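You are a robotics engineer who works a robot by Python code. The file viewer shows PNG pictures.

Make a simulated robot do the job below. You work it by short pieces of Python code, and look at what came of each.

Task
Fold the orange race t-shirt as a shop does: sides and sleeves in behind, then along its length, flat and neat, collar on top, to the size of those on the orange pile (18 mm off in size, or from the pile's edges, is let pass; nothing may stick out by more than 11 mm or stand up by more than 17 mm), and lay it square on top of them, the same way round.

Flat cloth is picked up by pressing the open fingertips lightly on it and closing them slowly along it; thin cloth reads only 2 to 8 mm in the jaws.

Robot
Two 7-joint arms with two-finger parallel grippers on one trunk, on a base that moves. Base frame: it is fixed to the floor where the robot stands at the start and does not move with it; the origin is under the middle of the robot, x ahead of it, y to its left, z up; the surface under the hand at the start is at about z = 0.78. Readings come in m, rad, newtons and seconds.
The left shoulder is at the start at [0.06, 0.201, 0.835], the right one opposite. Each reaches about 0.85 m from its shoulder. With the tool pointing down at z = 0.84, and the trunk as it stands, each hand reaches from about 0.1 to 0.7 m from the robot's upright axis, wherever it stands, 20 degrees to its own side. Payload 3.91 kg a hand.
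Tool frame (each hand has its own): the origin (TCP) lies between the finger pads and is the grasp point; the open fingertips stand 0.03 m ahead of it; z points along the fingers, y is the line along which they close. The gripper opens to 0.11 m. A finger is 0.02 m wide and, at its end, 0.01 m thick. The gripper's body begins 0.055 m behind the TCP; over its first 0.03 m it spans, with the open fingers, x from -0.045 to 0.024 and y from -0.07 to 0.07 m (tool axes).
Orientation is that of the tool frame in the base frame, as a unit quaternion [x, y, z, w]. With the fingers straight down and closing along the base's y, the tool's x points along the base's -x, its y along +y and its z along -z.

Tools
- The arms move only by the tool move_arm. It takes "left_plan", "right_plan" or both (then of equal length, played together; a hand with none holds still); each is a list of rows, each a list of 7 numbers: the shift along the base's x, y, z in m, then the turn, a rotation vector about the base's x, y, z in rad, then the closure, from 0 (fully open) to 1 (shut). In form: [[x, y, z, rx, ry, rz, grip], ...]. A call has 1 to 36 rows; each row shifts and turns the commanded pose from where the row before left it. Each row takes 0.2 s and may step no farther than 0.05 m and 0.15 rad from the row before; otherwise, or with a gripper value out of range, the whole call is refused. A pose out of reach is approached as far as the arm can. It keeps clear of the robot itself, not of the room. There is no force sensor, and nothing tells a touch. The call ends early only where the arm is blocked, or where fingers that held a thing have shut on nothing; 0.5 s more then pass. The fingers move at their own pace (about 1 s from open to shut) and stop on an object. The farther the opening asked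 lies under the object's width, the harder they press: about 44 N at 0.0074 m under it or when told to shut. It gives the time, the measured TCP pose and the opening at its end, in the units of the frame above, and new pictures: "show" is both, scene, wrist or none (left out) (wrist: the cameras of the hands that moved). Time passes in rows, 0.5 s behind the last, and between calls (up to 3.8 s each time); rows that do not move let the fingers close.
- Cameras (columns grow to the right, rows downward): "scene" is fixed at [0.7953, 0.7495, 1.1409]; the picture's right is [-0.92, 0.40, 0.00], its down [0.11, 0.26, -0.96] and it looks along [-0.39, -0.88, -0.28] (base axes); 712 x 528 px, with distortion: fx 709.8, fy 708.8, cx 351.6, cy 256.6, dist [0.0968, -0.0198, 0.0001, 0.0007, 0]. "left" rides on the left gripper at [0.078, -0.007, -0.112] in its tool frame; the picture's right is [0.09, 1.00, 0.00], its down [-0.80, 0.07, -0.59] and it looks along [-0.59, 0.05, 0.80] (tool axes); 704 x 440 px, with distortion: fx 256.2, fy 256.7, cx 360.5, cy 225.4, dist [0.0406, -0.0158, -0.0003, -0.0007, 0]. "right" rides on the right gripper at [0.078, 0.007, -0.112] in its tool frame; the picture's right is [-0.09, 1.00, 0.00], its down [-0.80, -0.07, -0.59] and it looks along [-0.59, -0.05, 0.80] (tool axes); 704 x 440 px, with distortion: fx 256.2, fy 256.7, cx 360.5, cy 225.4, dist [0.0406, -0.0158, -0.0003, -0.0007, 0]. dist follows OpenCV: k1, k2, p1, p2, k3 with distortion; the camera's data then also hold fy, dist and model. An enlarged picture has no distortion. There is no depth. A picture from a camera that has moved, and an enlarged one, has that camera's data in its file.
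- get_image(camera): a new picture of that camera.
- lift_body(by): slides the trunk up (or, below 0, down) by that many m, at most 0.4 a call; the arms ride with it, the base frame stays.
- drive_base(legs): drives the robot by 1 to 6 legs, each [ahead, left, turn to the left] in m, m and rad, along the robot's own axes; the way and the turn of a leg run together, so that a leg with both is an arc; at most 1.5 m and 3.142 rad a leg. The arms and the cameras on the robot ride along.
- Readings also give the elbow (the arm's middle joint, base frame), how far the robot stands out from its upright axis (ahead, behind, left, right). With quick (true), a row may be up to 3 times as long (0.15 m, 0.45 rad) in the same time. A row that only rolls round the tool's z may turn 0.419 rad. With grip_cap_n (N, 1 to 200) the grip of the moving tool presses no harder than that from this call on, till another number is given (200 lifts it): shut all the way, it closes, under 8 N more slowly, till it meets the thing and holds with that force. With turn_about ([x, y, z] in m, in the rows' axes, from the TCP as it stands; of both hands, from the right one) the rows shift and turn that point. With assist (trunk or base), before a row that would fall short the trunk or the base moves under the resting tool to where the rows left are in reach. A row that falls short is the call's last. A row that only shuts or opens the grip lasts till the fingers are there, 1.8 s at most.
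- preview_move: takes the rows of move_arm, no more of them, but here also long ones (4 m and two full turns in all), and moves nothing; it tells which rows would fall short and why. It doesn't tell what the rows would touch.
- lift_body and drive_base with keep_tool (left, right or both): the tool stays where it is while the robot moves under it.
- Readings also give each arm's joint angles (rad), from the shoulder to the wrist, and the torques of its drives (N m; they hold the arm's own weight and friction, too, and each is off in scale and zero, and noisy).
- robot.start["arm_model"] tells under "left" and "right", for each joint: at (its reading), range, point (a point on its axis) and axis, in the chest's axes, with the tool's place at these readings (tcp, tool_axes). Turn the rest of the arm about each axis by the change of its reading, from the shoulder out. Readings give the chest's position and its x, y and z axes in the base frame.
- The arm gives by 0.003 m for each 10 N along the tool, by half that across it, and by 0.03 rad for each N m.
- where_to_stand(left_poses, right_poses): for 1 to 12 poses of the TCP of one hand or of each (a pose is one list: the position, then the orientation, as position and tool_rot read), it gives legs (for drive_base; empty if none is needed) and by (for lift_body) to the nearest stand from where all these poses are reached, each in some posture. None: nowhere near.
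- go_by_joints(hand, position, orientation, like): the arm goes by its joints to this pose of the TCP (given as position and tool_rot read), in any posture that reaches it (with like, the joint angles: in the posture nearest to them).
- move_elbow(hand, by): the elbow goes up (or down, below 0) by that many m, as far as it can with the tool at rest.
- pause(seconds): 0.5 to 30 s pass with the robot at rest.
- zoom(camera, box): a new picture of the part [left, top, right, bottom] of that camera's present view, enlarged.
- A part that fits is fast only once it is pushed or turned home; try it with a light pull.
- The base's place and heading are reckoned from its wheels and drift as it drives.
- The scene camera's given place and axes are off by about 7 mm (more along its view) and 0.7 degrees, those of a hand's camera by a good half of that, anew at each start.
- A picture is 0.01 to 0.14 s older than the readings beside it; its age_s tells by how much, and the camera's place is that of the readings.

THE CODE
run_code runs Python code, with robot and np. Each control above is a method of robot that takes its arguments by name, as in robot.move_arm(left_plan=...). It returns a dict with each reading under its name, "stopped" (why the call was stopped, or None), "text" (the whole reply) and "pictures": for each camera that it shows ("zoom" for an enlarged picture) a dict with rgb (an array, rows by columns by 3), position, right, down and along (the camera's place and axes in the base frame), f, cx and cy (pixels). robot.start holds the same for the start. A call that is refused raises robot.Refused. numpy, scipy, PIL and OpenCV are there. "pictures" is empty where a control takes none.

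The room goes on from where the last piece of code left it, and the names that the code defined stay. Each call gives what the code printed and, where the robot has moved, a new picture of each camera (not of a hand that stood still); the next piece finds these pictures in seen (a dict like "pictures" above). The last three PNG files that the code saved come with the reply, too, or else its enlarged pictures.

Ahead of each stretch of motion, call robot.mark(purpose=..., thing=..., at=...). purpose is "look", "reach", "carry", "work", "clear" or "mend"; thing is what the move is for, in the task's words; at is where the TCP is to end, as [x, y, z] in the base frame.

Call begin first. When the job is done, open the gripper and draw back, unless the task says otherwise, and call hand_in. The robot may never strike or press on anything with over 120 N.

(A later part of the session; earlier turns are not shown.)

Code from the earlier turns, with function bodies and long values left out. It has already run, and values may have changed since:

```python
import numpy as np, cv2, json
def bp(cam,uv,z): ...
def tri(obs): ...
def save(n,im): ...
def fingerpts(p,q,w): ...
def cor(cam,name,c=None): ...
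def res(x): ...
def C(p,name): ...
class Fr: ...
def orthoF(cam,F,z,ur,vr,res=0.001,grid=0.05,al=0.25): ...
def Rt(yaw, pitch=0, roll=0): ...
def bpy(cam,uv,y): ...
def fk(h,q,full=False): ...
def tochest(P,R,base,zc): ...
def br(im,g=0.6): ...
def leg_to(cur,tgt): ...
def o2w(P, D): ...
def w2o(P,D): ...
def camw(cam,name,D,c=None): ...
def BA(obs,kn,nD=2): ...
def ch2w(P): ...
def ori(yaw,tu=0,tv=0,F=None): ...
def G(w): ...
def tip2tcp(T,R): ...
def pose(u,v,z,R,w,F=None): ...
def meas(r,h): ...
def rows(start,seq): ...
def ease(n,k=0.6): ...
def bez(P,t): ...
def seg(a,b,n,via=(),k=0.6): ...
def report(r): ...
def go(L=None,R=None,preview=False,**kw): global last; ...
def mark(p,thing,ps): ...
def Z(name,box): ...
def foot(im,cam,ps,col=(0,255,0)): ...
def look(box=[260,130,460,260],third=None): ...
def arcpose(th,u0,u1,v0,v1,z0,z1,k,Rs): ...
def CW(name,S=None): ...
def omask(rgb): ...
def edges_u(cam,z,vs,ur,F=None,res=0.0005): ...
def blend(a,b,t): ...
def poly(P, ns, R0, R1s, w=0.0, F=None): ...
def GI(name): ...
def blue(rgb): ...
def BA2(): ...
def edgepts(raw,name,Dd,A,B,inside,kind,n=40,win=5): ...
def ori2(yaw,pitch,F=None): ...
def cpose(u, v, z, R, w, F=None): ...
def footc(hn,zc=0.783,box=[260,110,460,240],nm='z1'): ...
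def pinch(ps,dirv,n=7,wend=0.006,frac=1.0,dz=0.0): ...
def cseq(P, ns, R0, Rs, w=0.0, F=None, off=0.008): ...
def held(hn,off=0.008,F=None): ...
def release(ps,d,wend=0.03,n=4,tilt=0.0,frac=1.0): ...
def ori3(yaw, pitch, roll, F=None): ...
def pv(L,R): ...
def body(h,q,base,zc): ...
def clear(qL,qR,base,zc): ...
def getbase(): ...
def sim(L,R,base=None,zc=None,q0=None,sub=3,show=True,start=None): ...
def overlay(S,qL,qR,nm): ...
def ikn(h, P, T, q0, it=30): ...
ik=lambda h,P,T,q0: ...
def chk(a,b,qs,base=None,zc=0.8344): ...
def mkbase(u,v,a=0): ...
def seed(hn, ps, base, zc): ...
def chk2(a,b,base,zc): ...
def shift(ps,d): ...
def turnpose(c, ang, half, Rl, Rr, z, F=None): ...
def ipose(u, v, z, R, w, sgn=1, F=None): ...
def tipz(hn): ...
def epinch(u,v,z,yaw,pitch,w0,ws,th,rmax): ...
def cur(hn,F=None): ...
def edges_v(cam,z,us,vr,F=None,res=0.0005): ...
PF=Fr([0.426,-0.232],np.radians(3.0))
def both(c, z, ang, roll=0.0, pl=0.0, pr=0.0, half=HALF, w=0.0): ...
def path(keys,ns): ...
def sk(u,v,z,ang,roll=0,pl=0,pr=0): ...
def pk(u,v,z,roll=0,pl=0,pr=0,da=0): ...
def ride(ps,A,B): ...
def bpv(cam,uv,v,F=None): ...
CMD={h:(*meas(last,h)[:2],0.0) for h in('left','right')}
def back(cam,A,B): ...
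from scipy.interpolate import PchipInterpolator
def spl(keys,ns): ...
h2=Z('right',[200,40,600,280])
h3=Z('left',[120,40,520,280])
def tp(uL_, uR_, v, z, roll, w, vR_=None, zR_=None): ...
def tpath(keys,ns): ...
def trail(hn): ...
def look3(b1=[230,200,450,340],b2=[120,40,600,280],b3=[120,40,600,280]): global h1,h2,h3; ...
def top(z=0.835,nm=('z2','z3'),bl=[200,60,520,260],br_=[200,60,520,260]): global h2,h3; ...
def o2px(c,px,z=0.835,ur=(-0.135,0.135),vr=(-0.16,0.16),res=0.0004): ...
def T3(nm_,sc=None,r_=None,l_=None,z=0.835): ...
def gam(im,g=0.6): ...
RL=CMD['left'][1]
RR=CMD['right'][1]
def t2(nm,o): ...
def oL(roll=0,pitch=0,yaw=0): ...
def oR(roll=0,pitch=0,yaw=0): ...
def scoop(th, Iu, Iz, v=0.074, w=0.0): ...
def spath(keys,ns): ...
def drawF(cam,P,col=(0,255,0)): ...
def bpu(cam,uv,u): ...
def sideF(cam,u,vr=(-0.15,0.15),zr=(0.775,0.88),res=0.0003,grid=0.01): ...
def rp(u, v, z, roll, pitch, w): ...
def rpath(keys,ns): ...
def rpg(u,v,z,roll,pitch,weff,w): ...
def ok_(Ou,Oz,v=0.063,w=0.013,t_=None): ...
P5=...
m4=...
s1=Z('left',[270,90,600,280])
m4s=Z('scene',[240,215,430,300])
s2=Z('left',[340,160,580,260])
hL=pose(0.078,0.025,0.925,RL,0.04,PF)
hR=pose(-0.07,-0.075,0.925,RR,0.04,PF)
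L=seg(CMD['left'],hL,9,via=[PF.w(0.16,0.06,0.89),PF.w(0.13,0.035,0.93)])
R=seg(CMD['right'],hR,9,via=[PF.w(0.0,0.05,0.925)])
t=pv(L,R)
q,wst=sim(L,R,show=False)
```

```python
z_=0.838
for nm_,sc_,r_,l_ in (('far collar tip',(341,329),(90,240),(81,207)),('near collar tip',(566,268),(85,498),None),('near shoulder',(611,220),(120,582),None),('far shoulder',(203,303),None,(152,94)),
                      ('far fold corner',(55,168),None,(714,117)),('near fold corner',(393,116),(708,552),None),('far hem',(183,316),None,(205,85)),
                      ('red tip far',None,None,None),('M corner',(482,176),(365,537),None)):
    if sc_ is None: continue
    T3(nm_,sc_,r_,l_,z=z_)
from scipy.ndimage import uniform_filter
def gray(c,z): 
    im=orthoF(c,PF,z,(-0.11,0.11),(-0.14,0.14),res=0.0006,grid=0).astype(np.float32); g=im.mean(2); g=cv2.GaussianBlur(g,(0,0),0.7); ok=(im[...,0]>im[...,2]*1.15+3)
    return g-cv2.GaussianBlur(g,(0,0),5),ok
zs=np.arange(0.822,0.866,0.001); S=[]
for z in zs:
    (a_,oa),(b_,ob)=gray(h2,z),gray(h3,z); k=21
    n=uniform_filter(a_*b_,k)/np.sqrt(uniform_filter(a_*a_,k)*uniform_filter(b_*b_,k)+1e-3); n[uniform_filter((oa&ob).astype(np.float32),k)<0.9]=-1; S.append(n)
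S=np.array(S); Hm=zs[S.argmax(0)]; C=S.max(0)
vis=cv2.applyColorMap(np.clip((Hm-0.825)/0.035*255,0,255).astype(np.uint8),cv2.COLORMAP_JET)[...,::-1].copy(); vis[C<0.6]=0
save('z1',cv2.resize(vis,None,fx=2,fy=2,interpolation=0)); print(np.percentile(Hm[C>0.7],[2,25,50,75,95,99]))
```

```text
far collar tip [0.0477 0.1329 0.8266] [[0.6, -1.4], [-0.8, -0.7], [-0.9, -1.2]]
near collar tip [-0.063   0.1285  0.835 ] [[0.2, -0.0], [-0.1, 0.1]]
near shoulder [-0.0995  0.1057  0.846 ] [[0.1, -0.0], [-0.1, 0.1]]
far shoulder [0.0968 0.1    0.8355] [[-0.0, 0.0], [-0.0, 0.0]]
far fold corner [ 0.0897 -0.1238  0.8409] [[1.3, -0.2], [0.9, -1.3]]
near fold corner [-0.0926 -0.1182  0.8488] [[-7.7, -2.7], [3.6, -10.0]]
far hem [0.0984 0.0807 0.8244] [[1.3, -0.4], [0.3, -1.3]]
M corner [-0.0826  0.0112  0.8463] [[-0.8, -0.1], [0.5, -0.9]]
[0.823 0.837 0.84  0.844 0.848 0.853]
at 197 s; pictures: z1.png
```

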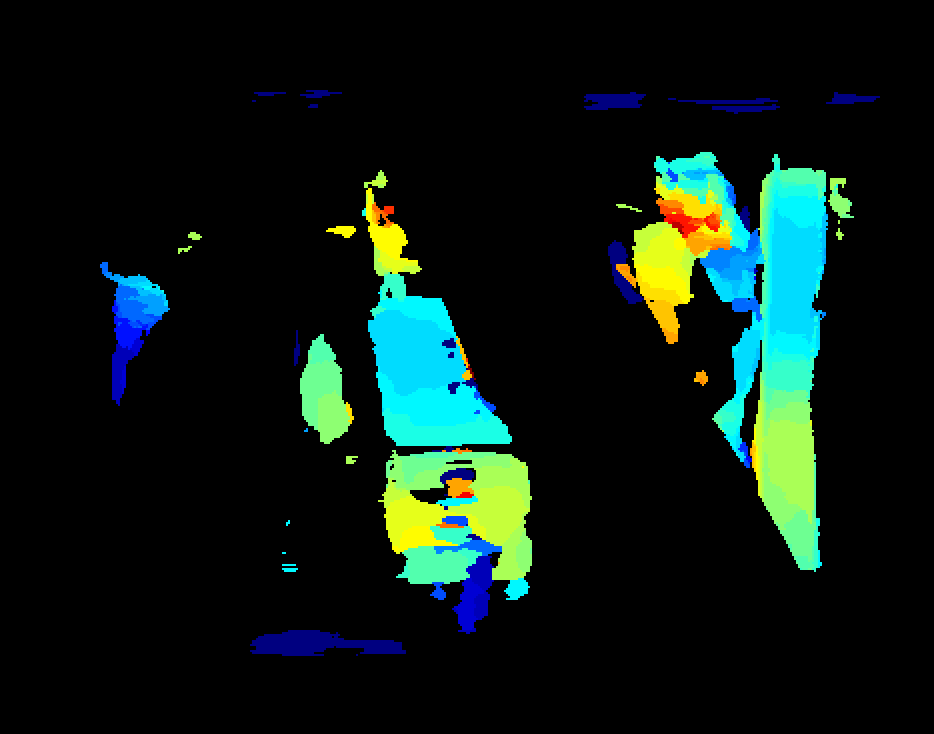

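```python
def sweep(c1,c2,ur,vr,k=25,res=0.0005,zs=np.arange(0.826,0.866,0.001),sig=6):
    def gr(c,z):
        im=orthoF(c,PF,z,ur,vr,res=res,grid=0).astype(np.float32); g=np.log(im.mean(2)+5); g=cv2.GaussianBlur(g,(0,0),0.8); ok=(im[...,0]>im[...,2]*1.15+3)
        return g-cv2.GaussianBlur(g,(0,0),sig),ok
    S=[]
    for z in zs:
        (a_,oa),(b_,ob)=gr(c1,z),gr(c2,z)
        n=uniform_filter(a_*b_,k)/np.sqrt(uniform_filter(a_*a_,k)*uniform_filter(b_*b_,k)+1e-9); n[uniform_filter((oa&ob).astype(np.float32),k)<0.95]=-1; S.append(n)
    S=np.array(S); return zs[S.argmax(0)],S.max(0)
ur,vr=(0.0,0.10),(-0.13,0.13)
Hm,C=sweep(m4,h3,ur,vr)
vis=cv2.applyColorMap(np.clip((Hm-0.825)/0.035*255,0,255).astype(np.uint8),cv2.COLORMAP_JET)[...,::-1].copy(); vis[C<0.45]=0
o_=orthoF(h3,PF,0.845,ur,vr,res=0.0005,grid=0.02); o2=orthoF(m4,PF,0.845,ur,vr,res=0.0005,grid=0.02)
save('z1',cv2.resize(np.vstack([vis,o_,o2]),None,fx=1.7,fy=1.7,interpolation=1))
for u_ in np.arange(0.09,0.0,-0.01):
    r_=int((ur[1]-u_)/0.0005); print('%.2f'%u_,' '.join(('%3d'%round((Hm[r_,int((vr[1]-v_)/0.0005)]-0.8)*1000) if C[r_,int((vr[1]-v_)/0.0005)]>0.45 else '  .') for v_ in np.arange(0.11,-0.121,-0.01)))
```

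```text
0.09   .   .   .  39   .   .   .   .   .   .   .   .   .  38   .   .   .   .   .   .   .  27   .   .
0.08   .   .   .   .   .  32   .  54  56  56  56   .  54  39   .   .  49  49  26  43  48  48  47   .
0.07   .  43   .   .   .  51  52   .  56  56   .  50   .  46   .   .  39  45  45  46  48  47  48   .
0.06  39   .   .   .  49   .   .   .  55  55  54  51  49   .  47   .   .   .  41  47  47  46   .   .
0.05   .   .   .   .   .   .   .   .   .  54  55  54   .   .  48  45  44  40  40   .  44  44  38   .
0.04  32   .   .  45   .   .   .  47  47  48   .  54   .   .   .  46  46  46  41  40  42  42  42   .
0.03  34   .   .   .   .   .   .   .   .  41  58   .   .   .   .   .   .  48   .  42  42  42  42   .
0.02  26  26   .   .   .   .   .  39  38  39  39  40   .   .   .   .   .  50   .  40  42  42   .   .
0.01   .  26   .   .   .   .   .   .  38  38  37  38   .   .   .   .   .   .   .  39  43  42  42   .
at 197 s; pictures: z1.png
```

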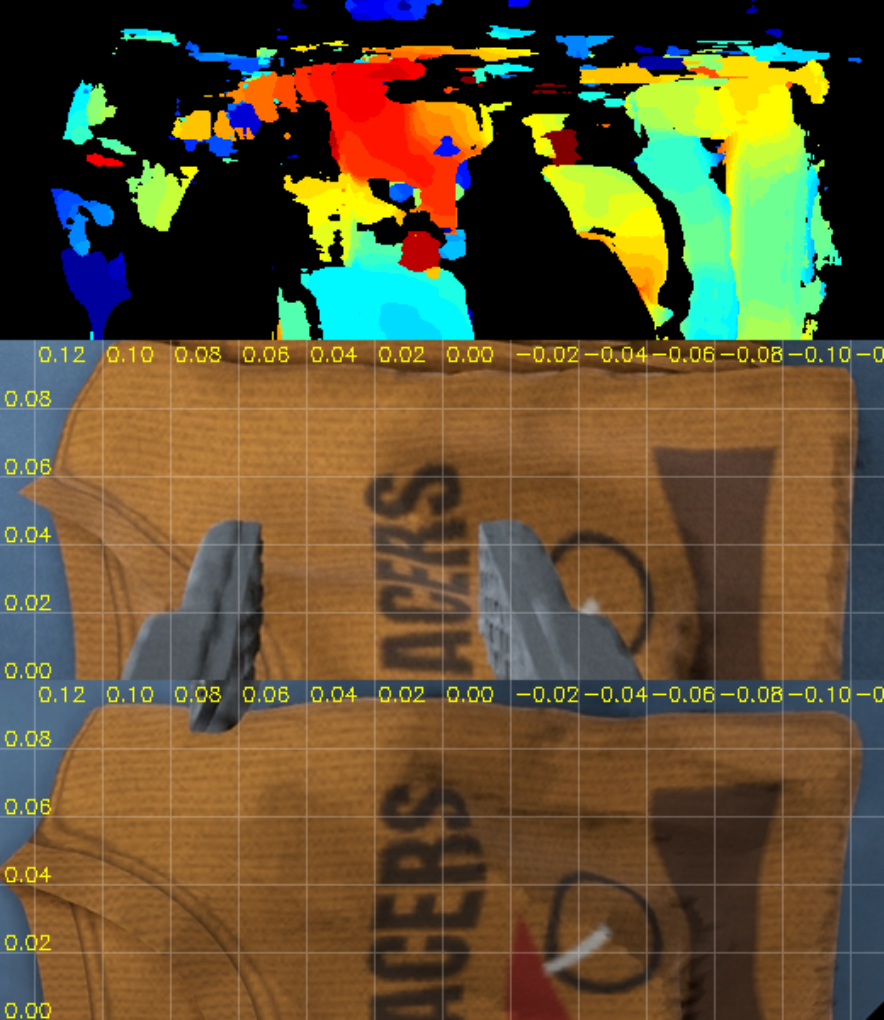

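```python
def lp(u,v,z,w): return pose(u,v,z,RL,w,PF)
def lpath(keys,ns):
    K=np.array(keys,float); t=np.r_[0,np.cumsum(ns)]; f=PchipInterpolator(t,K); return [lp(*f(i)) for i in range(1,t[-1]+1)]
L=lpath([(0.078,0.025,0.925,0.04),(0.066,0.021,0.862,0.022),(0.063,0.020,0.8335,0.022),(0.063,0.020,0.8335,0.022)],[3,4,1])
t=pv(L,None); print(t); q,wst=sim(L,[CMD['right']]*len(L),show=False); print(wst)
if 'every row' in t and wst>0.02:
    mark('work','orange race t-shirt on the pile',L[-1]); go(L,None)
    h1=Z('scene',[230,200,450,340]); save('z1',h1['rgb'])
    m5=Z('scene',[250,235,350,310]); save('z2',drawF(m5,P5))
    hl=Z('left',[130,60,600,260]); save('z3',gam(orthoF(hl,PF,0.832,(0.05,0.125),(-0.14,0.14),res=0.00025,grid=0.01,al=0.15),0.7))
```

```text
every row is in reach
0.06098495470397983
left_plan 8 max step 0.026 0.000
left tip [-0.0936 -0.1669  0.8339] err [ 0.0002 -0.      0.0004] rot err 0.005 w 0.0217 q [-0.3, 0.953, -0.075, 1.871, -0.628, 0.485, -1.637] tau [-4.89, -13.4, 2.06, -1.84, -0.02, -0.2, 0.14]
right tip [-0.1773 -0.3069  0.9249] err [ 0.0002  0.0003 -0.0001] rot err 0.005 w 0.0395 q [-0.471, 0.675, -0.105, 2.03, -0.449, 0.621, 0.106] tau [-4.31, -10.09, 1.6, -3.51, 0.05, 0.0, -0.02]
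stopped None chest [0.0998, -0.0298, 1.1332] t 198.8
at 199 s; pictures: scene, left, z1.png, z2.png, z3.png
```

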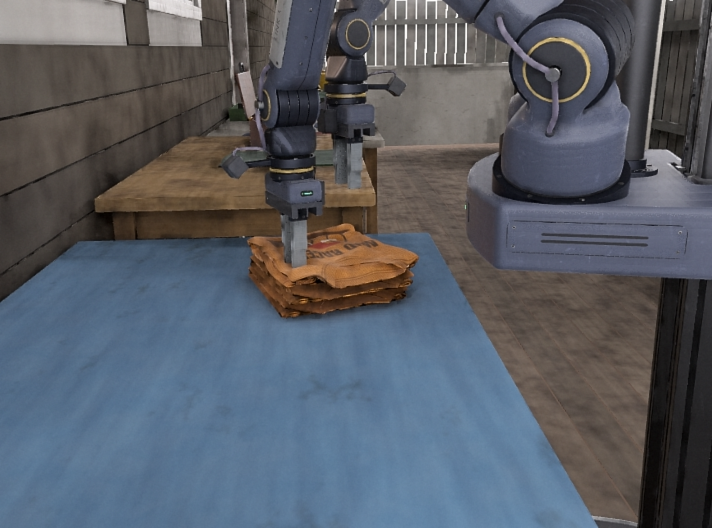

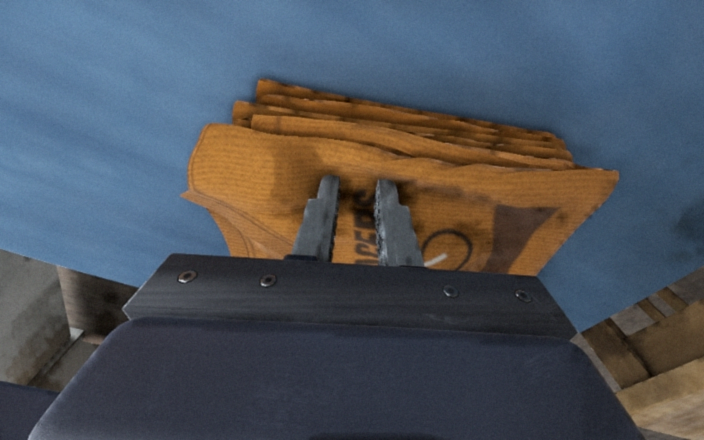

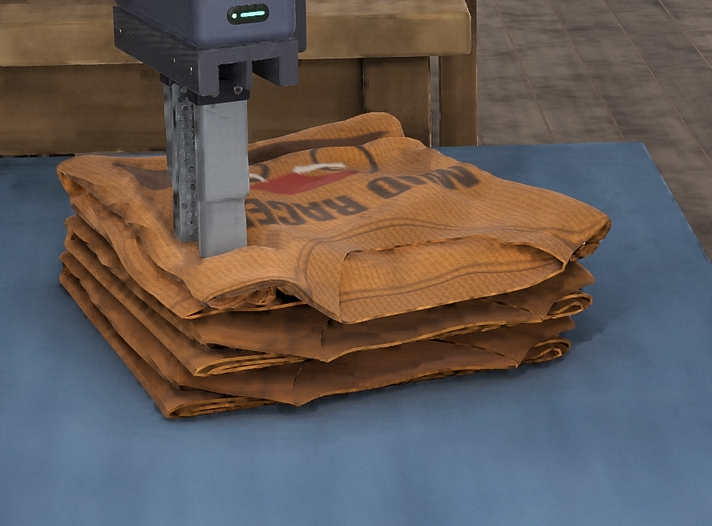

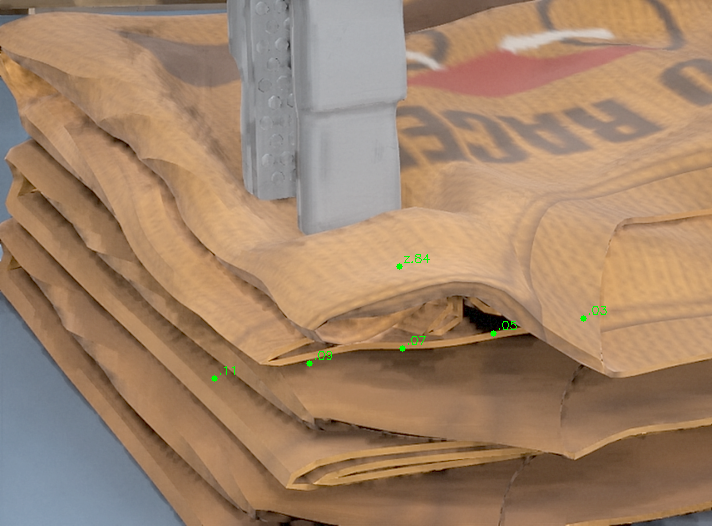

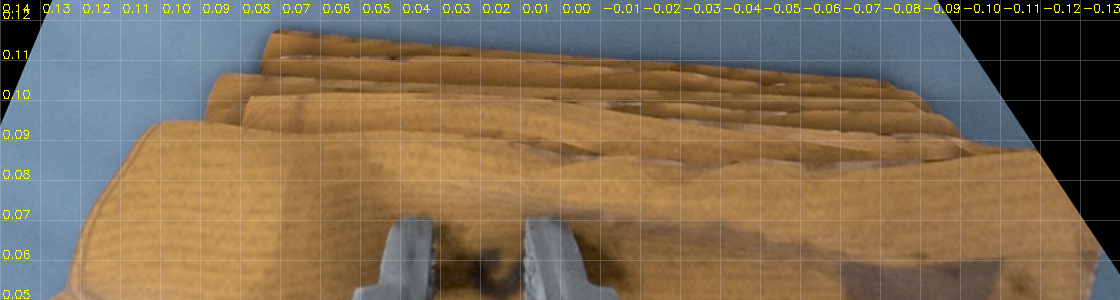

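```python
up_=lp(0.063,0.020,0.86,0.022)
eL=pose(0.10,0.01,0.95,RL,0.10,PF); eR=pose(-0.055,-0.01,0.95,RR,0.10,PF)
L=seg(CMD['left'],up_,2,k=0)+seg(up_,eL,6,via=[PF.w(0.07,0.02,0.915)],k=0.3)
R=seg(CMD['right'],eR,8)
t=pv(L,R); print(t); q,wst=sim(L,R,show=False); print(wst)
if 'every row' in t and wst>0.02:
    mark('clear','orange race t-shirt on the pile',eL); go(L,R)
    h1=Z('scene',[230,200,450,340]); save('z1',h1['rgb']); top(0.843,bl=[220,75,530,270],br_=[220,75,530,270])
    def table(Hm,C,ur,vr,res,thr=0.45):
        print('     '+' '.join('%3d'%round(v_*100) for v_ in np.arange(0.11,-0.121,-0.01)))
        for u_ in np.arange(ur[1]-0.01,ur[0],-0.01):
            r_=int((ur[1]-u_)/res); print('%5.2f'%u_,' '.join(('%3d'%round((Hm[r_,int((vr[1]-v_)/res)]-0.8)*1000) if C[r_,int((vr[1]-v_)/res)]>thr else '  .') for v_ in np.arange(0.11,-0.121,-0.01)))
    ur,vr=(-0.10,0.10),(-0.13,0.13); Hm,C=sweep(h2,h3,ur,vr); table(Hm,C,ur,vr,0.0005)
```

```text
every row is in reach
0.041456170081110674
left_plan 8 max step 0.019 0.000
right_plan 8 max step 0.011 0.000
left tip [-0.0561 -0.1614  0.9504] err [-0.0003 -0.0002  0.0004] rot err 0.006 w 0.1002 q [-0.255, 0.702, 0.037, 1.763, -0.49, 0.836, -1.829] tau [-4.41, -13.08, 2.7, -4.25, -0.06, -0.19, 0.12]
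right tip [-0.1895 -0.2409  0.9496] err [ 0.0004  0.0007 -0.0004] rot err 0.002 w 0.0995 q [-0.642, 0.674, -0.061, 2.009, -0.398, 0.696, 0.26] tau [-3.38, -9.96, 1.64, -3.81, 0.02, -0.05, -0.08]
stopped None chest [0.0999, -0.0294, 1.1326] t 200.9
      11  10   9   8   7   6   5   4   3   2   1   0  -1  -2  -3  -4  -5  -6  -7  -8  -9 -10 -11 -12
 0.09   .   .  34   .   .   .   .   .   .   .   .   .  28   .  30   .   .   .   .   .   .   .   .   .
 0.08   .   .   .   .   .   .  45  45   .  47   .   .   .   .   .   .   .   .  48  48   .  47  47   .
 0.07   .   .   .  28  34   .   .  30  44  44  43  42  41   .   .   .   .  44  45  46  46  46   .   .
 0.06   .   .   .   .  48  48   .   .  44  45  44  43  42   .  40  39  39  44  43   .   .  39  34   .
 0.05   .   .   .  64  28  48   .   .  29  35  35  35  51   .  45  44   .  41  41   .   .   .   .   .
 0.04   .   .   .   .   .   .   .   .  40  47  49  49  50   .  47  45  44  45  42   .   .   .   .   .
 0.03   .   .   .   .   .   .   .   .  30  34  63  29  37  50  49   .  46  46  43   .   .   .   .   .
 0.02   .   .   .   .   .  42   .   .   .  50  51  52  31  49   .   .  49  48  46  38   .   .   .   .
 0.01   .   .   .   .   .  41  41   .  37  37  37  38  38  42   .  47  50  49   .  66   .   .   .   .
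 0.00   .   .   .   .   .   .  40  42  38  37  37  37  38  39  43  44  49   .   .  37  53   .   .   .
-0.01   .   .   .   .  39   .  44  43  41  37  38  38  38  40  40   .   .  49  39  38  42   .   .   .
-0.02   .  31  32   .   .   .  42  44  43  39  39  39  39  41  42  42   .  61  48  40  44  31   .   .
-0.03   .  33  35   .  37  39  40   .  45  43  42  43  43  43  43  42   .  48  48  51  42  38   .   .
-0.04   .  35  36   .  38  38  39   .  45  46  57  51  45  32  43  41   .   .  44  45  42  35  29   .
-0.05   .   .   .  40  39  38   .   .   .  46  40  39  45  26  40  39  38   .  45  42  42  34  29   .
-0.06   .  40  40  40  39  38  38   .   .  41  40  40  44  42   .  38  38   .  45  42  41  34  28   .
-0.07   .   .   .   .   .   .   .   .   .  33  30  31  37  37   .   .   .   .   .   .   .  35  28   .
-0.08   .   .   .   .   .  28   .   .   .   .   .  26   .  29  28   .  30   .   .   .   .   .  27   .
-0.09   .   .   .   .   .   .   .   .   .   .   .   .   .   .   .   .   .   .   .   .   .   .   .   .
at 201 s; pictures: scene, right, left, z1.png, z2.png, z3.png
```

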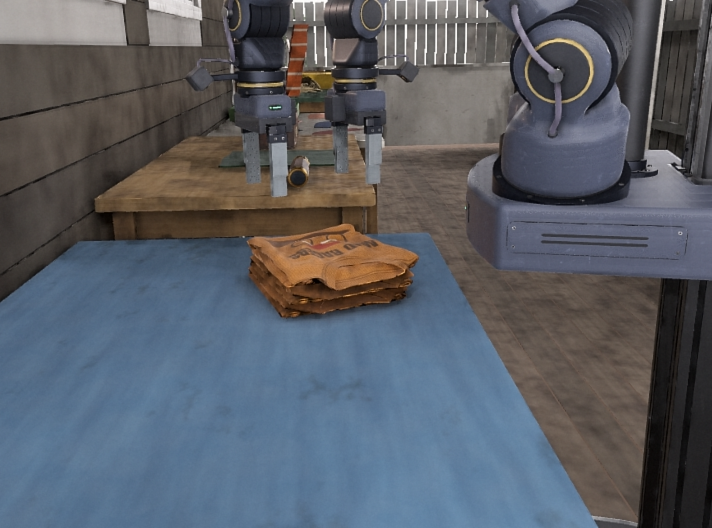

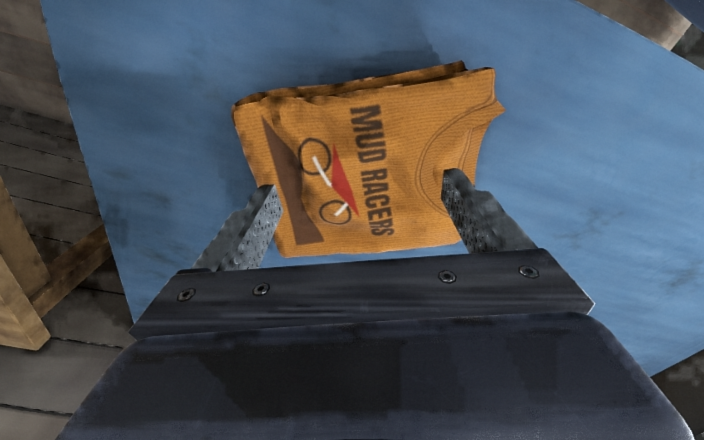

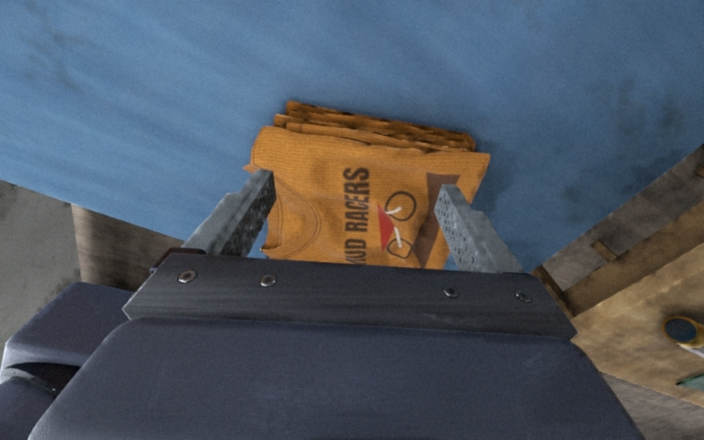

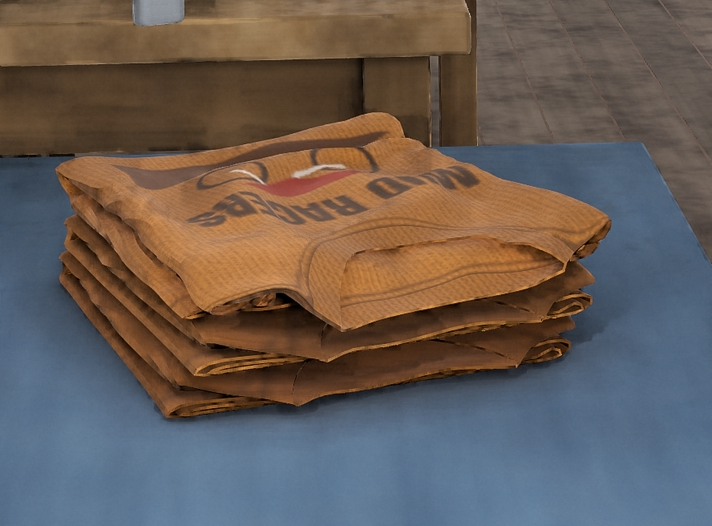

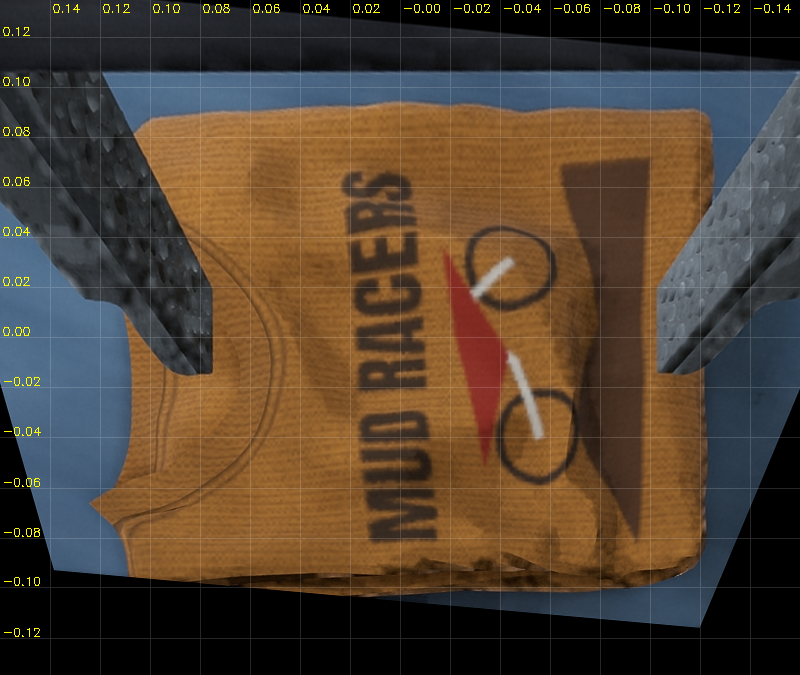

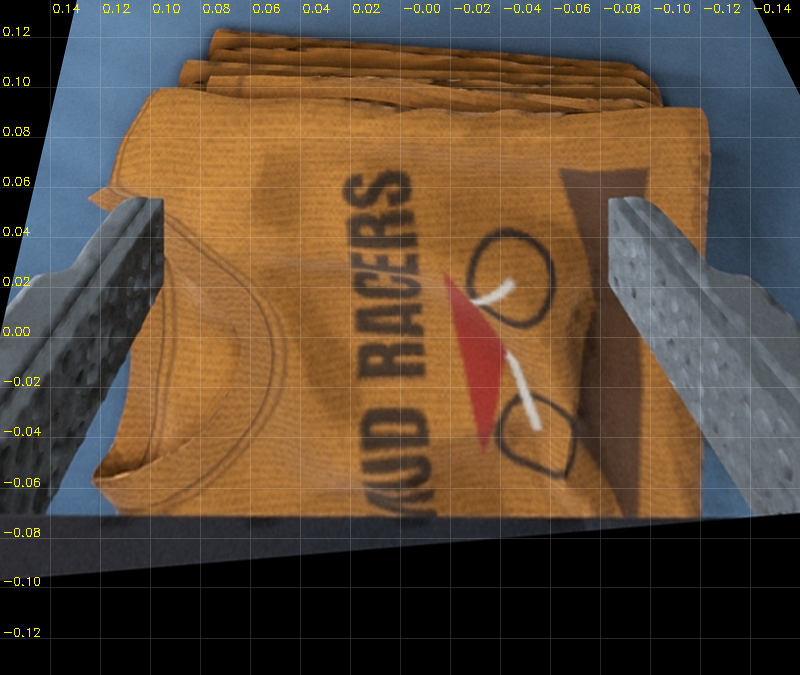

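```python
z_=0.843
T3('far collar tip',(341,331),None,(88,198),z=z_); T3('near collar tip',(566,268),(89,503),(92,480),z=z_)
T3('far fold corner',(55,168),(708,118),(707,112),z=z_); T3('far shoulder',(204,311),(152,119),(155,90),z=z_); T3('far hem',(184,317),None,(208,77),z=z_)
hr=Z('right',[215,50,530,200]); im=orthoF(hr,PF,0.835,(-0.125,-0.04),(-0.15,0.15),res=0.00025,grid=0.01,al=0.15); save('z1',gam(im,0.6))
hl=Z('left',[225,85,510,220]); im=orthoF(hl,PF,0.835,(0.03,0.125),(-0.15,0.15),res=0.00025,grid=0.01,al=0.15); save('z2',gam(im,0.7))
sc_=GI('scene'); save('z3',np.hstack([robot.start['pictures']['scene']['rgb'],sc_['rgb']]))
for zz in (0.838,0.843): print('fold edge',zz,np.round(PF.l(bp(h3,np.array([o2px(h3,p,z_) for p in ((710,150),(708,200),(703,450),(701,500))]),zz)),4).tolist())
```

```text
far collar tip [0.0475 0.1325 0.8252] [[0.7, -0.5], [0.2, -0.7]]
near collar tip [-0.0641  0.1274  0.835 ] [[1.1, -1.1], [-2.6, 0.2], [-1.4, -0.6]]
far fold corner [ 0.0898 -0.1242  0.8407] [[0.8, -0.1], [0.1, -0.0], [0.7, -0.8]]
far shoulder [0.0964 0.1022 0.8328] [[2.0, -0.5], [-2.0, 0.2], [-2.2, -1.6]]
far hem [0.0987 0.0814 0.8241] [[0.2, -0.1], [0.0, -0.2]]
fold edge 0.838 [[0.0729, -0.1268, 0.838], [0.0525, -0.126, 0.838], [-0.0495, -0.124, 0.838], [-0.0699, -0.1232, 0.838]]
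fold edge 0.843 [[0.075, -0.124, 0.843], [0.055, -0.1232, 0.843], [-0.045, -0.1212, 0.843], [-0.065, -0.1204, 0.843]]
at 201 s; pictures: z1.png, z2.png, z3.png
```

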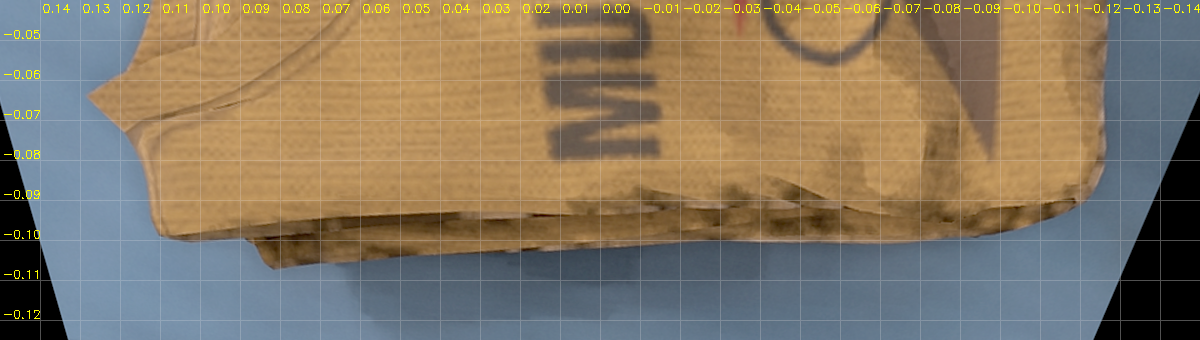

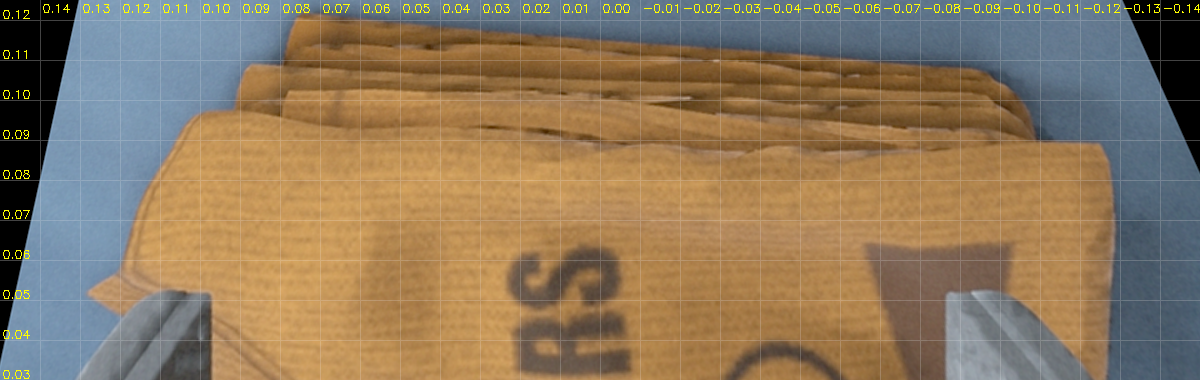

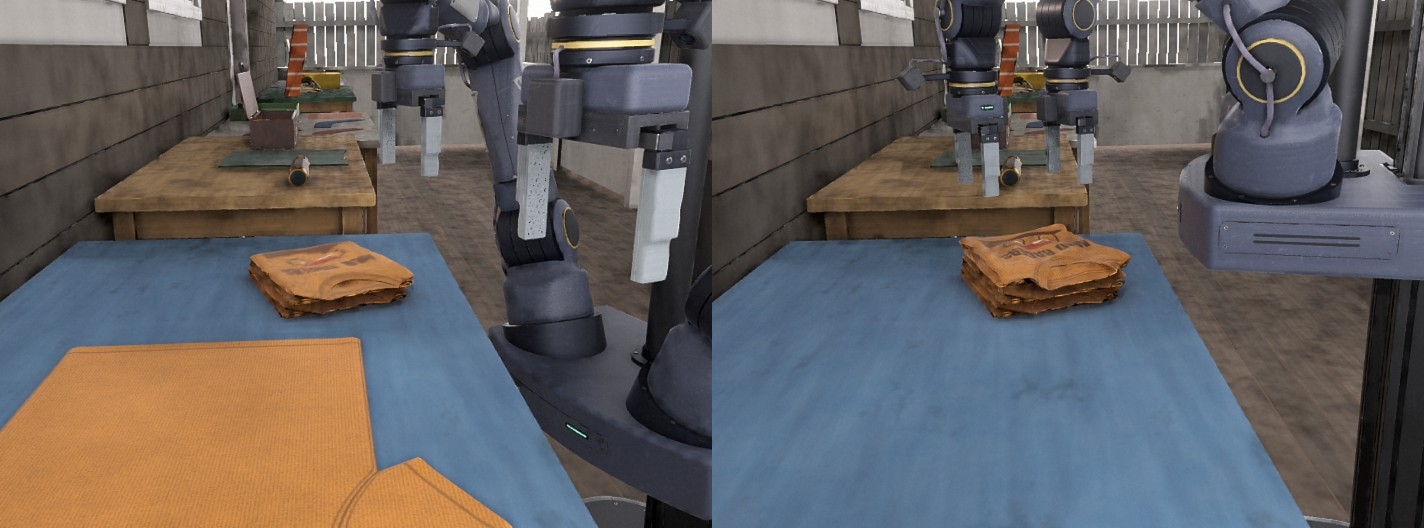

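```python
fL=pose(0.10,0.02,1.02,RL,0.10,PF); fR=pose(-0.06,-0.02,1.02,RR,0.10,PF)
L=seg(CMD['left'],fL,4); R=seg(CMD['right'],fR,4)
t=pv(L,R); print(t); q,wst=sim(L,R,show=False); print(wst)
if 'every row' in t and wst>0.02:
    old=h1; mark('clear','orange race t-shirt on the pile',fL); go(L,R)
    h1=Z('scene',[230,200,450,340]); save('z1',h1['rgb']); top(0.838,bl=[250,100,490,250],br_=[240,80,490,240])
```

```text
every row is in reach
0.04793926323454868
left_plan 4 max step 0.022 0.000
right_plan 4 max step 0.022 0.000
left tip [-0.0597 -0.1523  1.0201] err [ 0.0001 -0.0003  0.0001] rot err 0.007 w 0.1002 q [-0.262, 0.553, 0.082, 1.733, -0.442, 1.016, -1.873] tau [-3.69, -12.21, 2.73, -4.85, -0.01, -0.08, 0.07]
right tip [-0.1908 -0.2527  1.0202] err [-0.0003  0.0001  0.0002] rot err 0.003 w 0.0995 q [-0.639, 0.497, -0.021, 1.962, -0.346, 0.918, 0.194] tau [-3.64, -8.42, 1.82, -4.99, 0.04, -0.03, -0.02]
stopped None chest [0.0996, -0.0295, 1.1326] t 202.2
at 202 s; pictures: scene, right, left, z1.png, z2.png, z3.png
```

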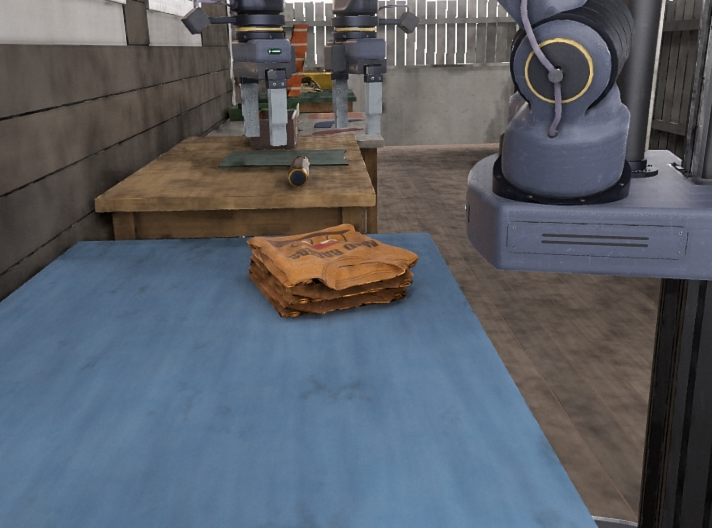

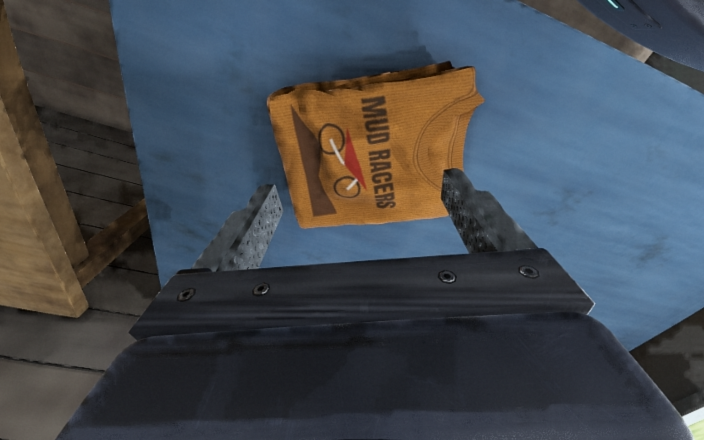

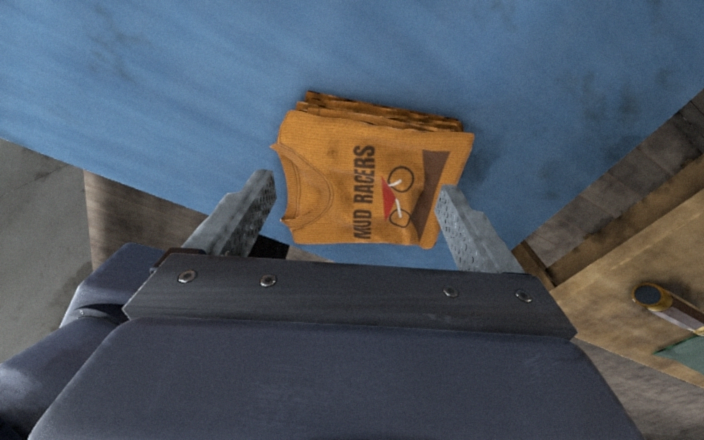

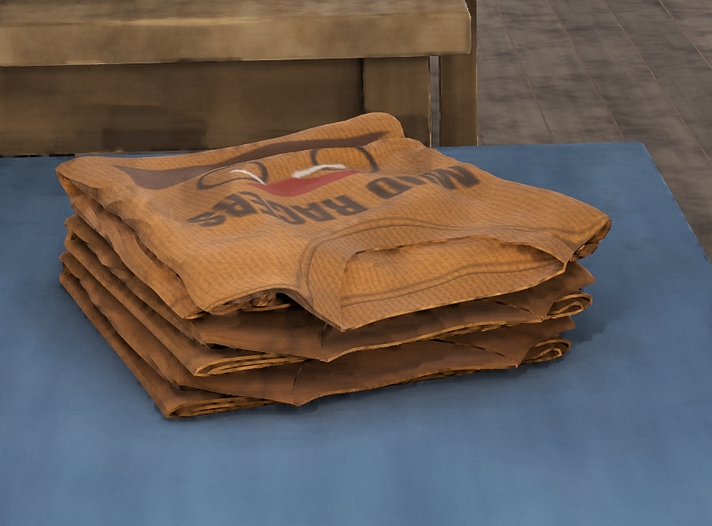

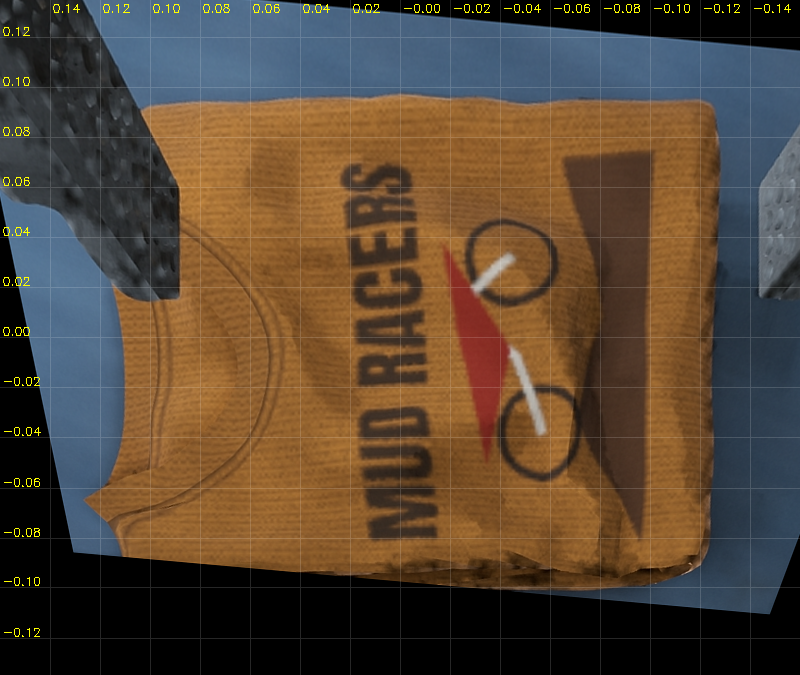

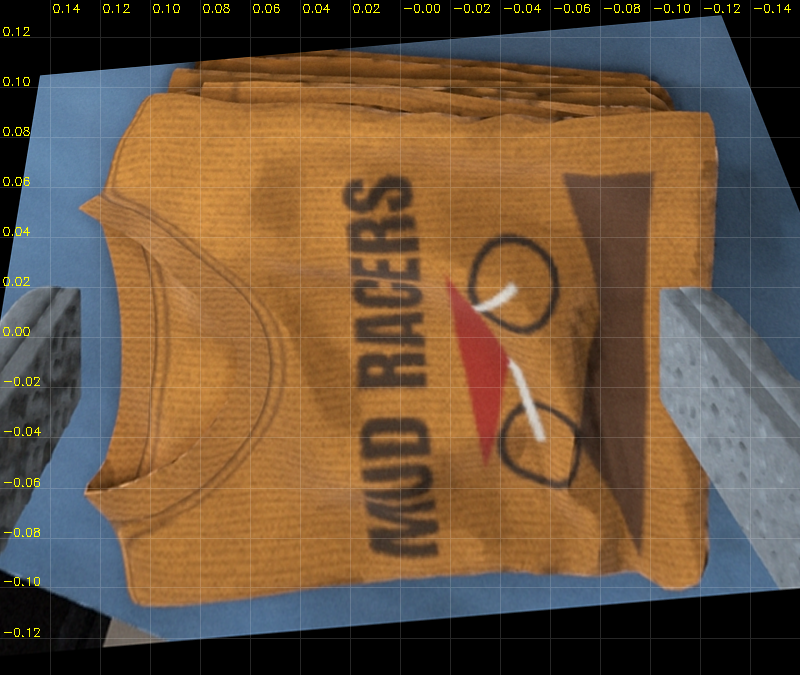

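Request:
hand_in()

```text
Handed in.
```

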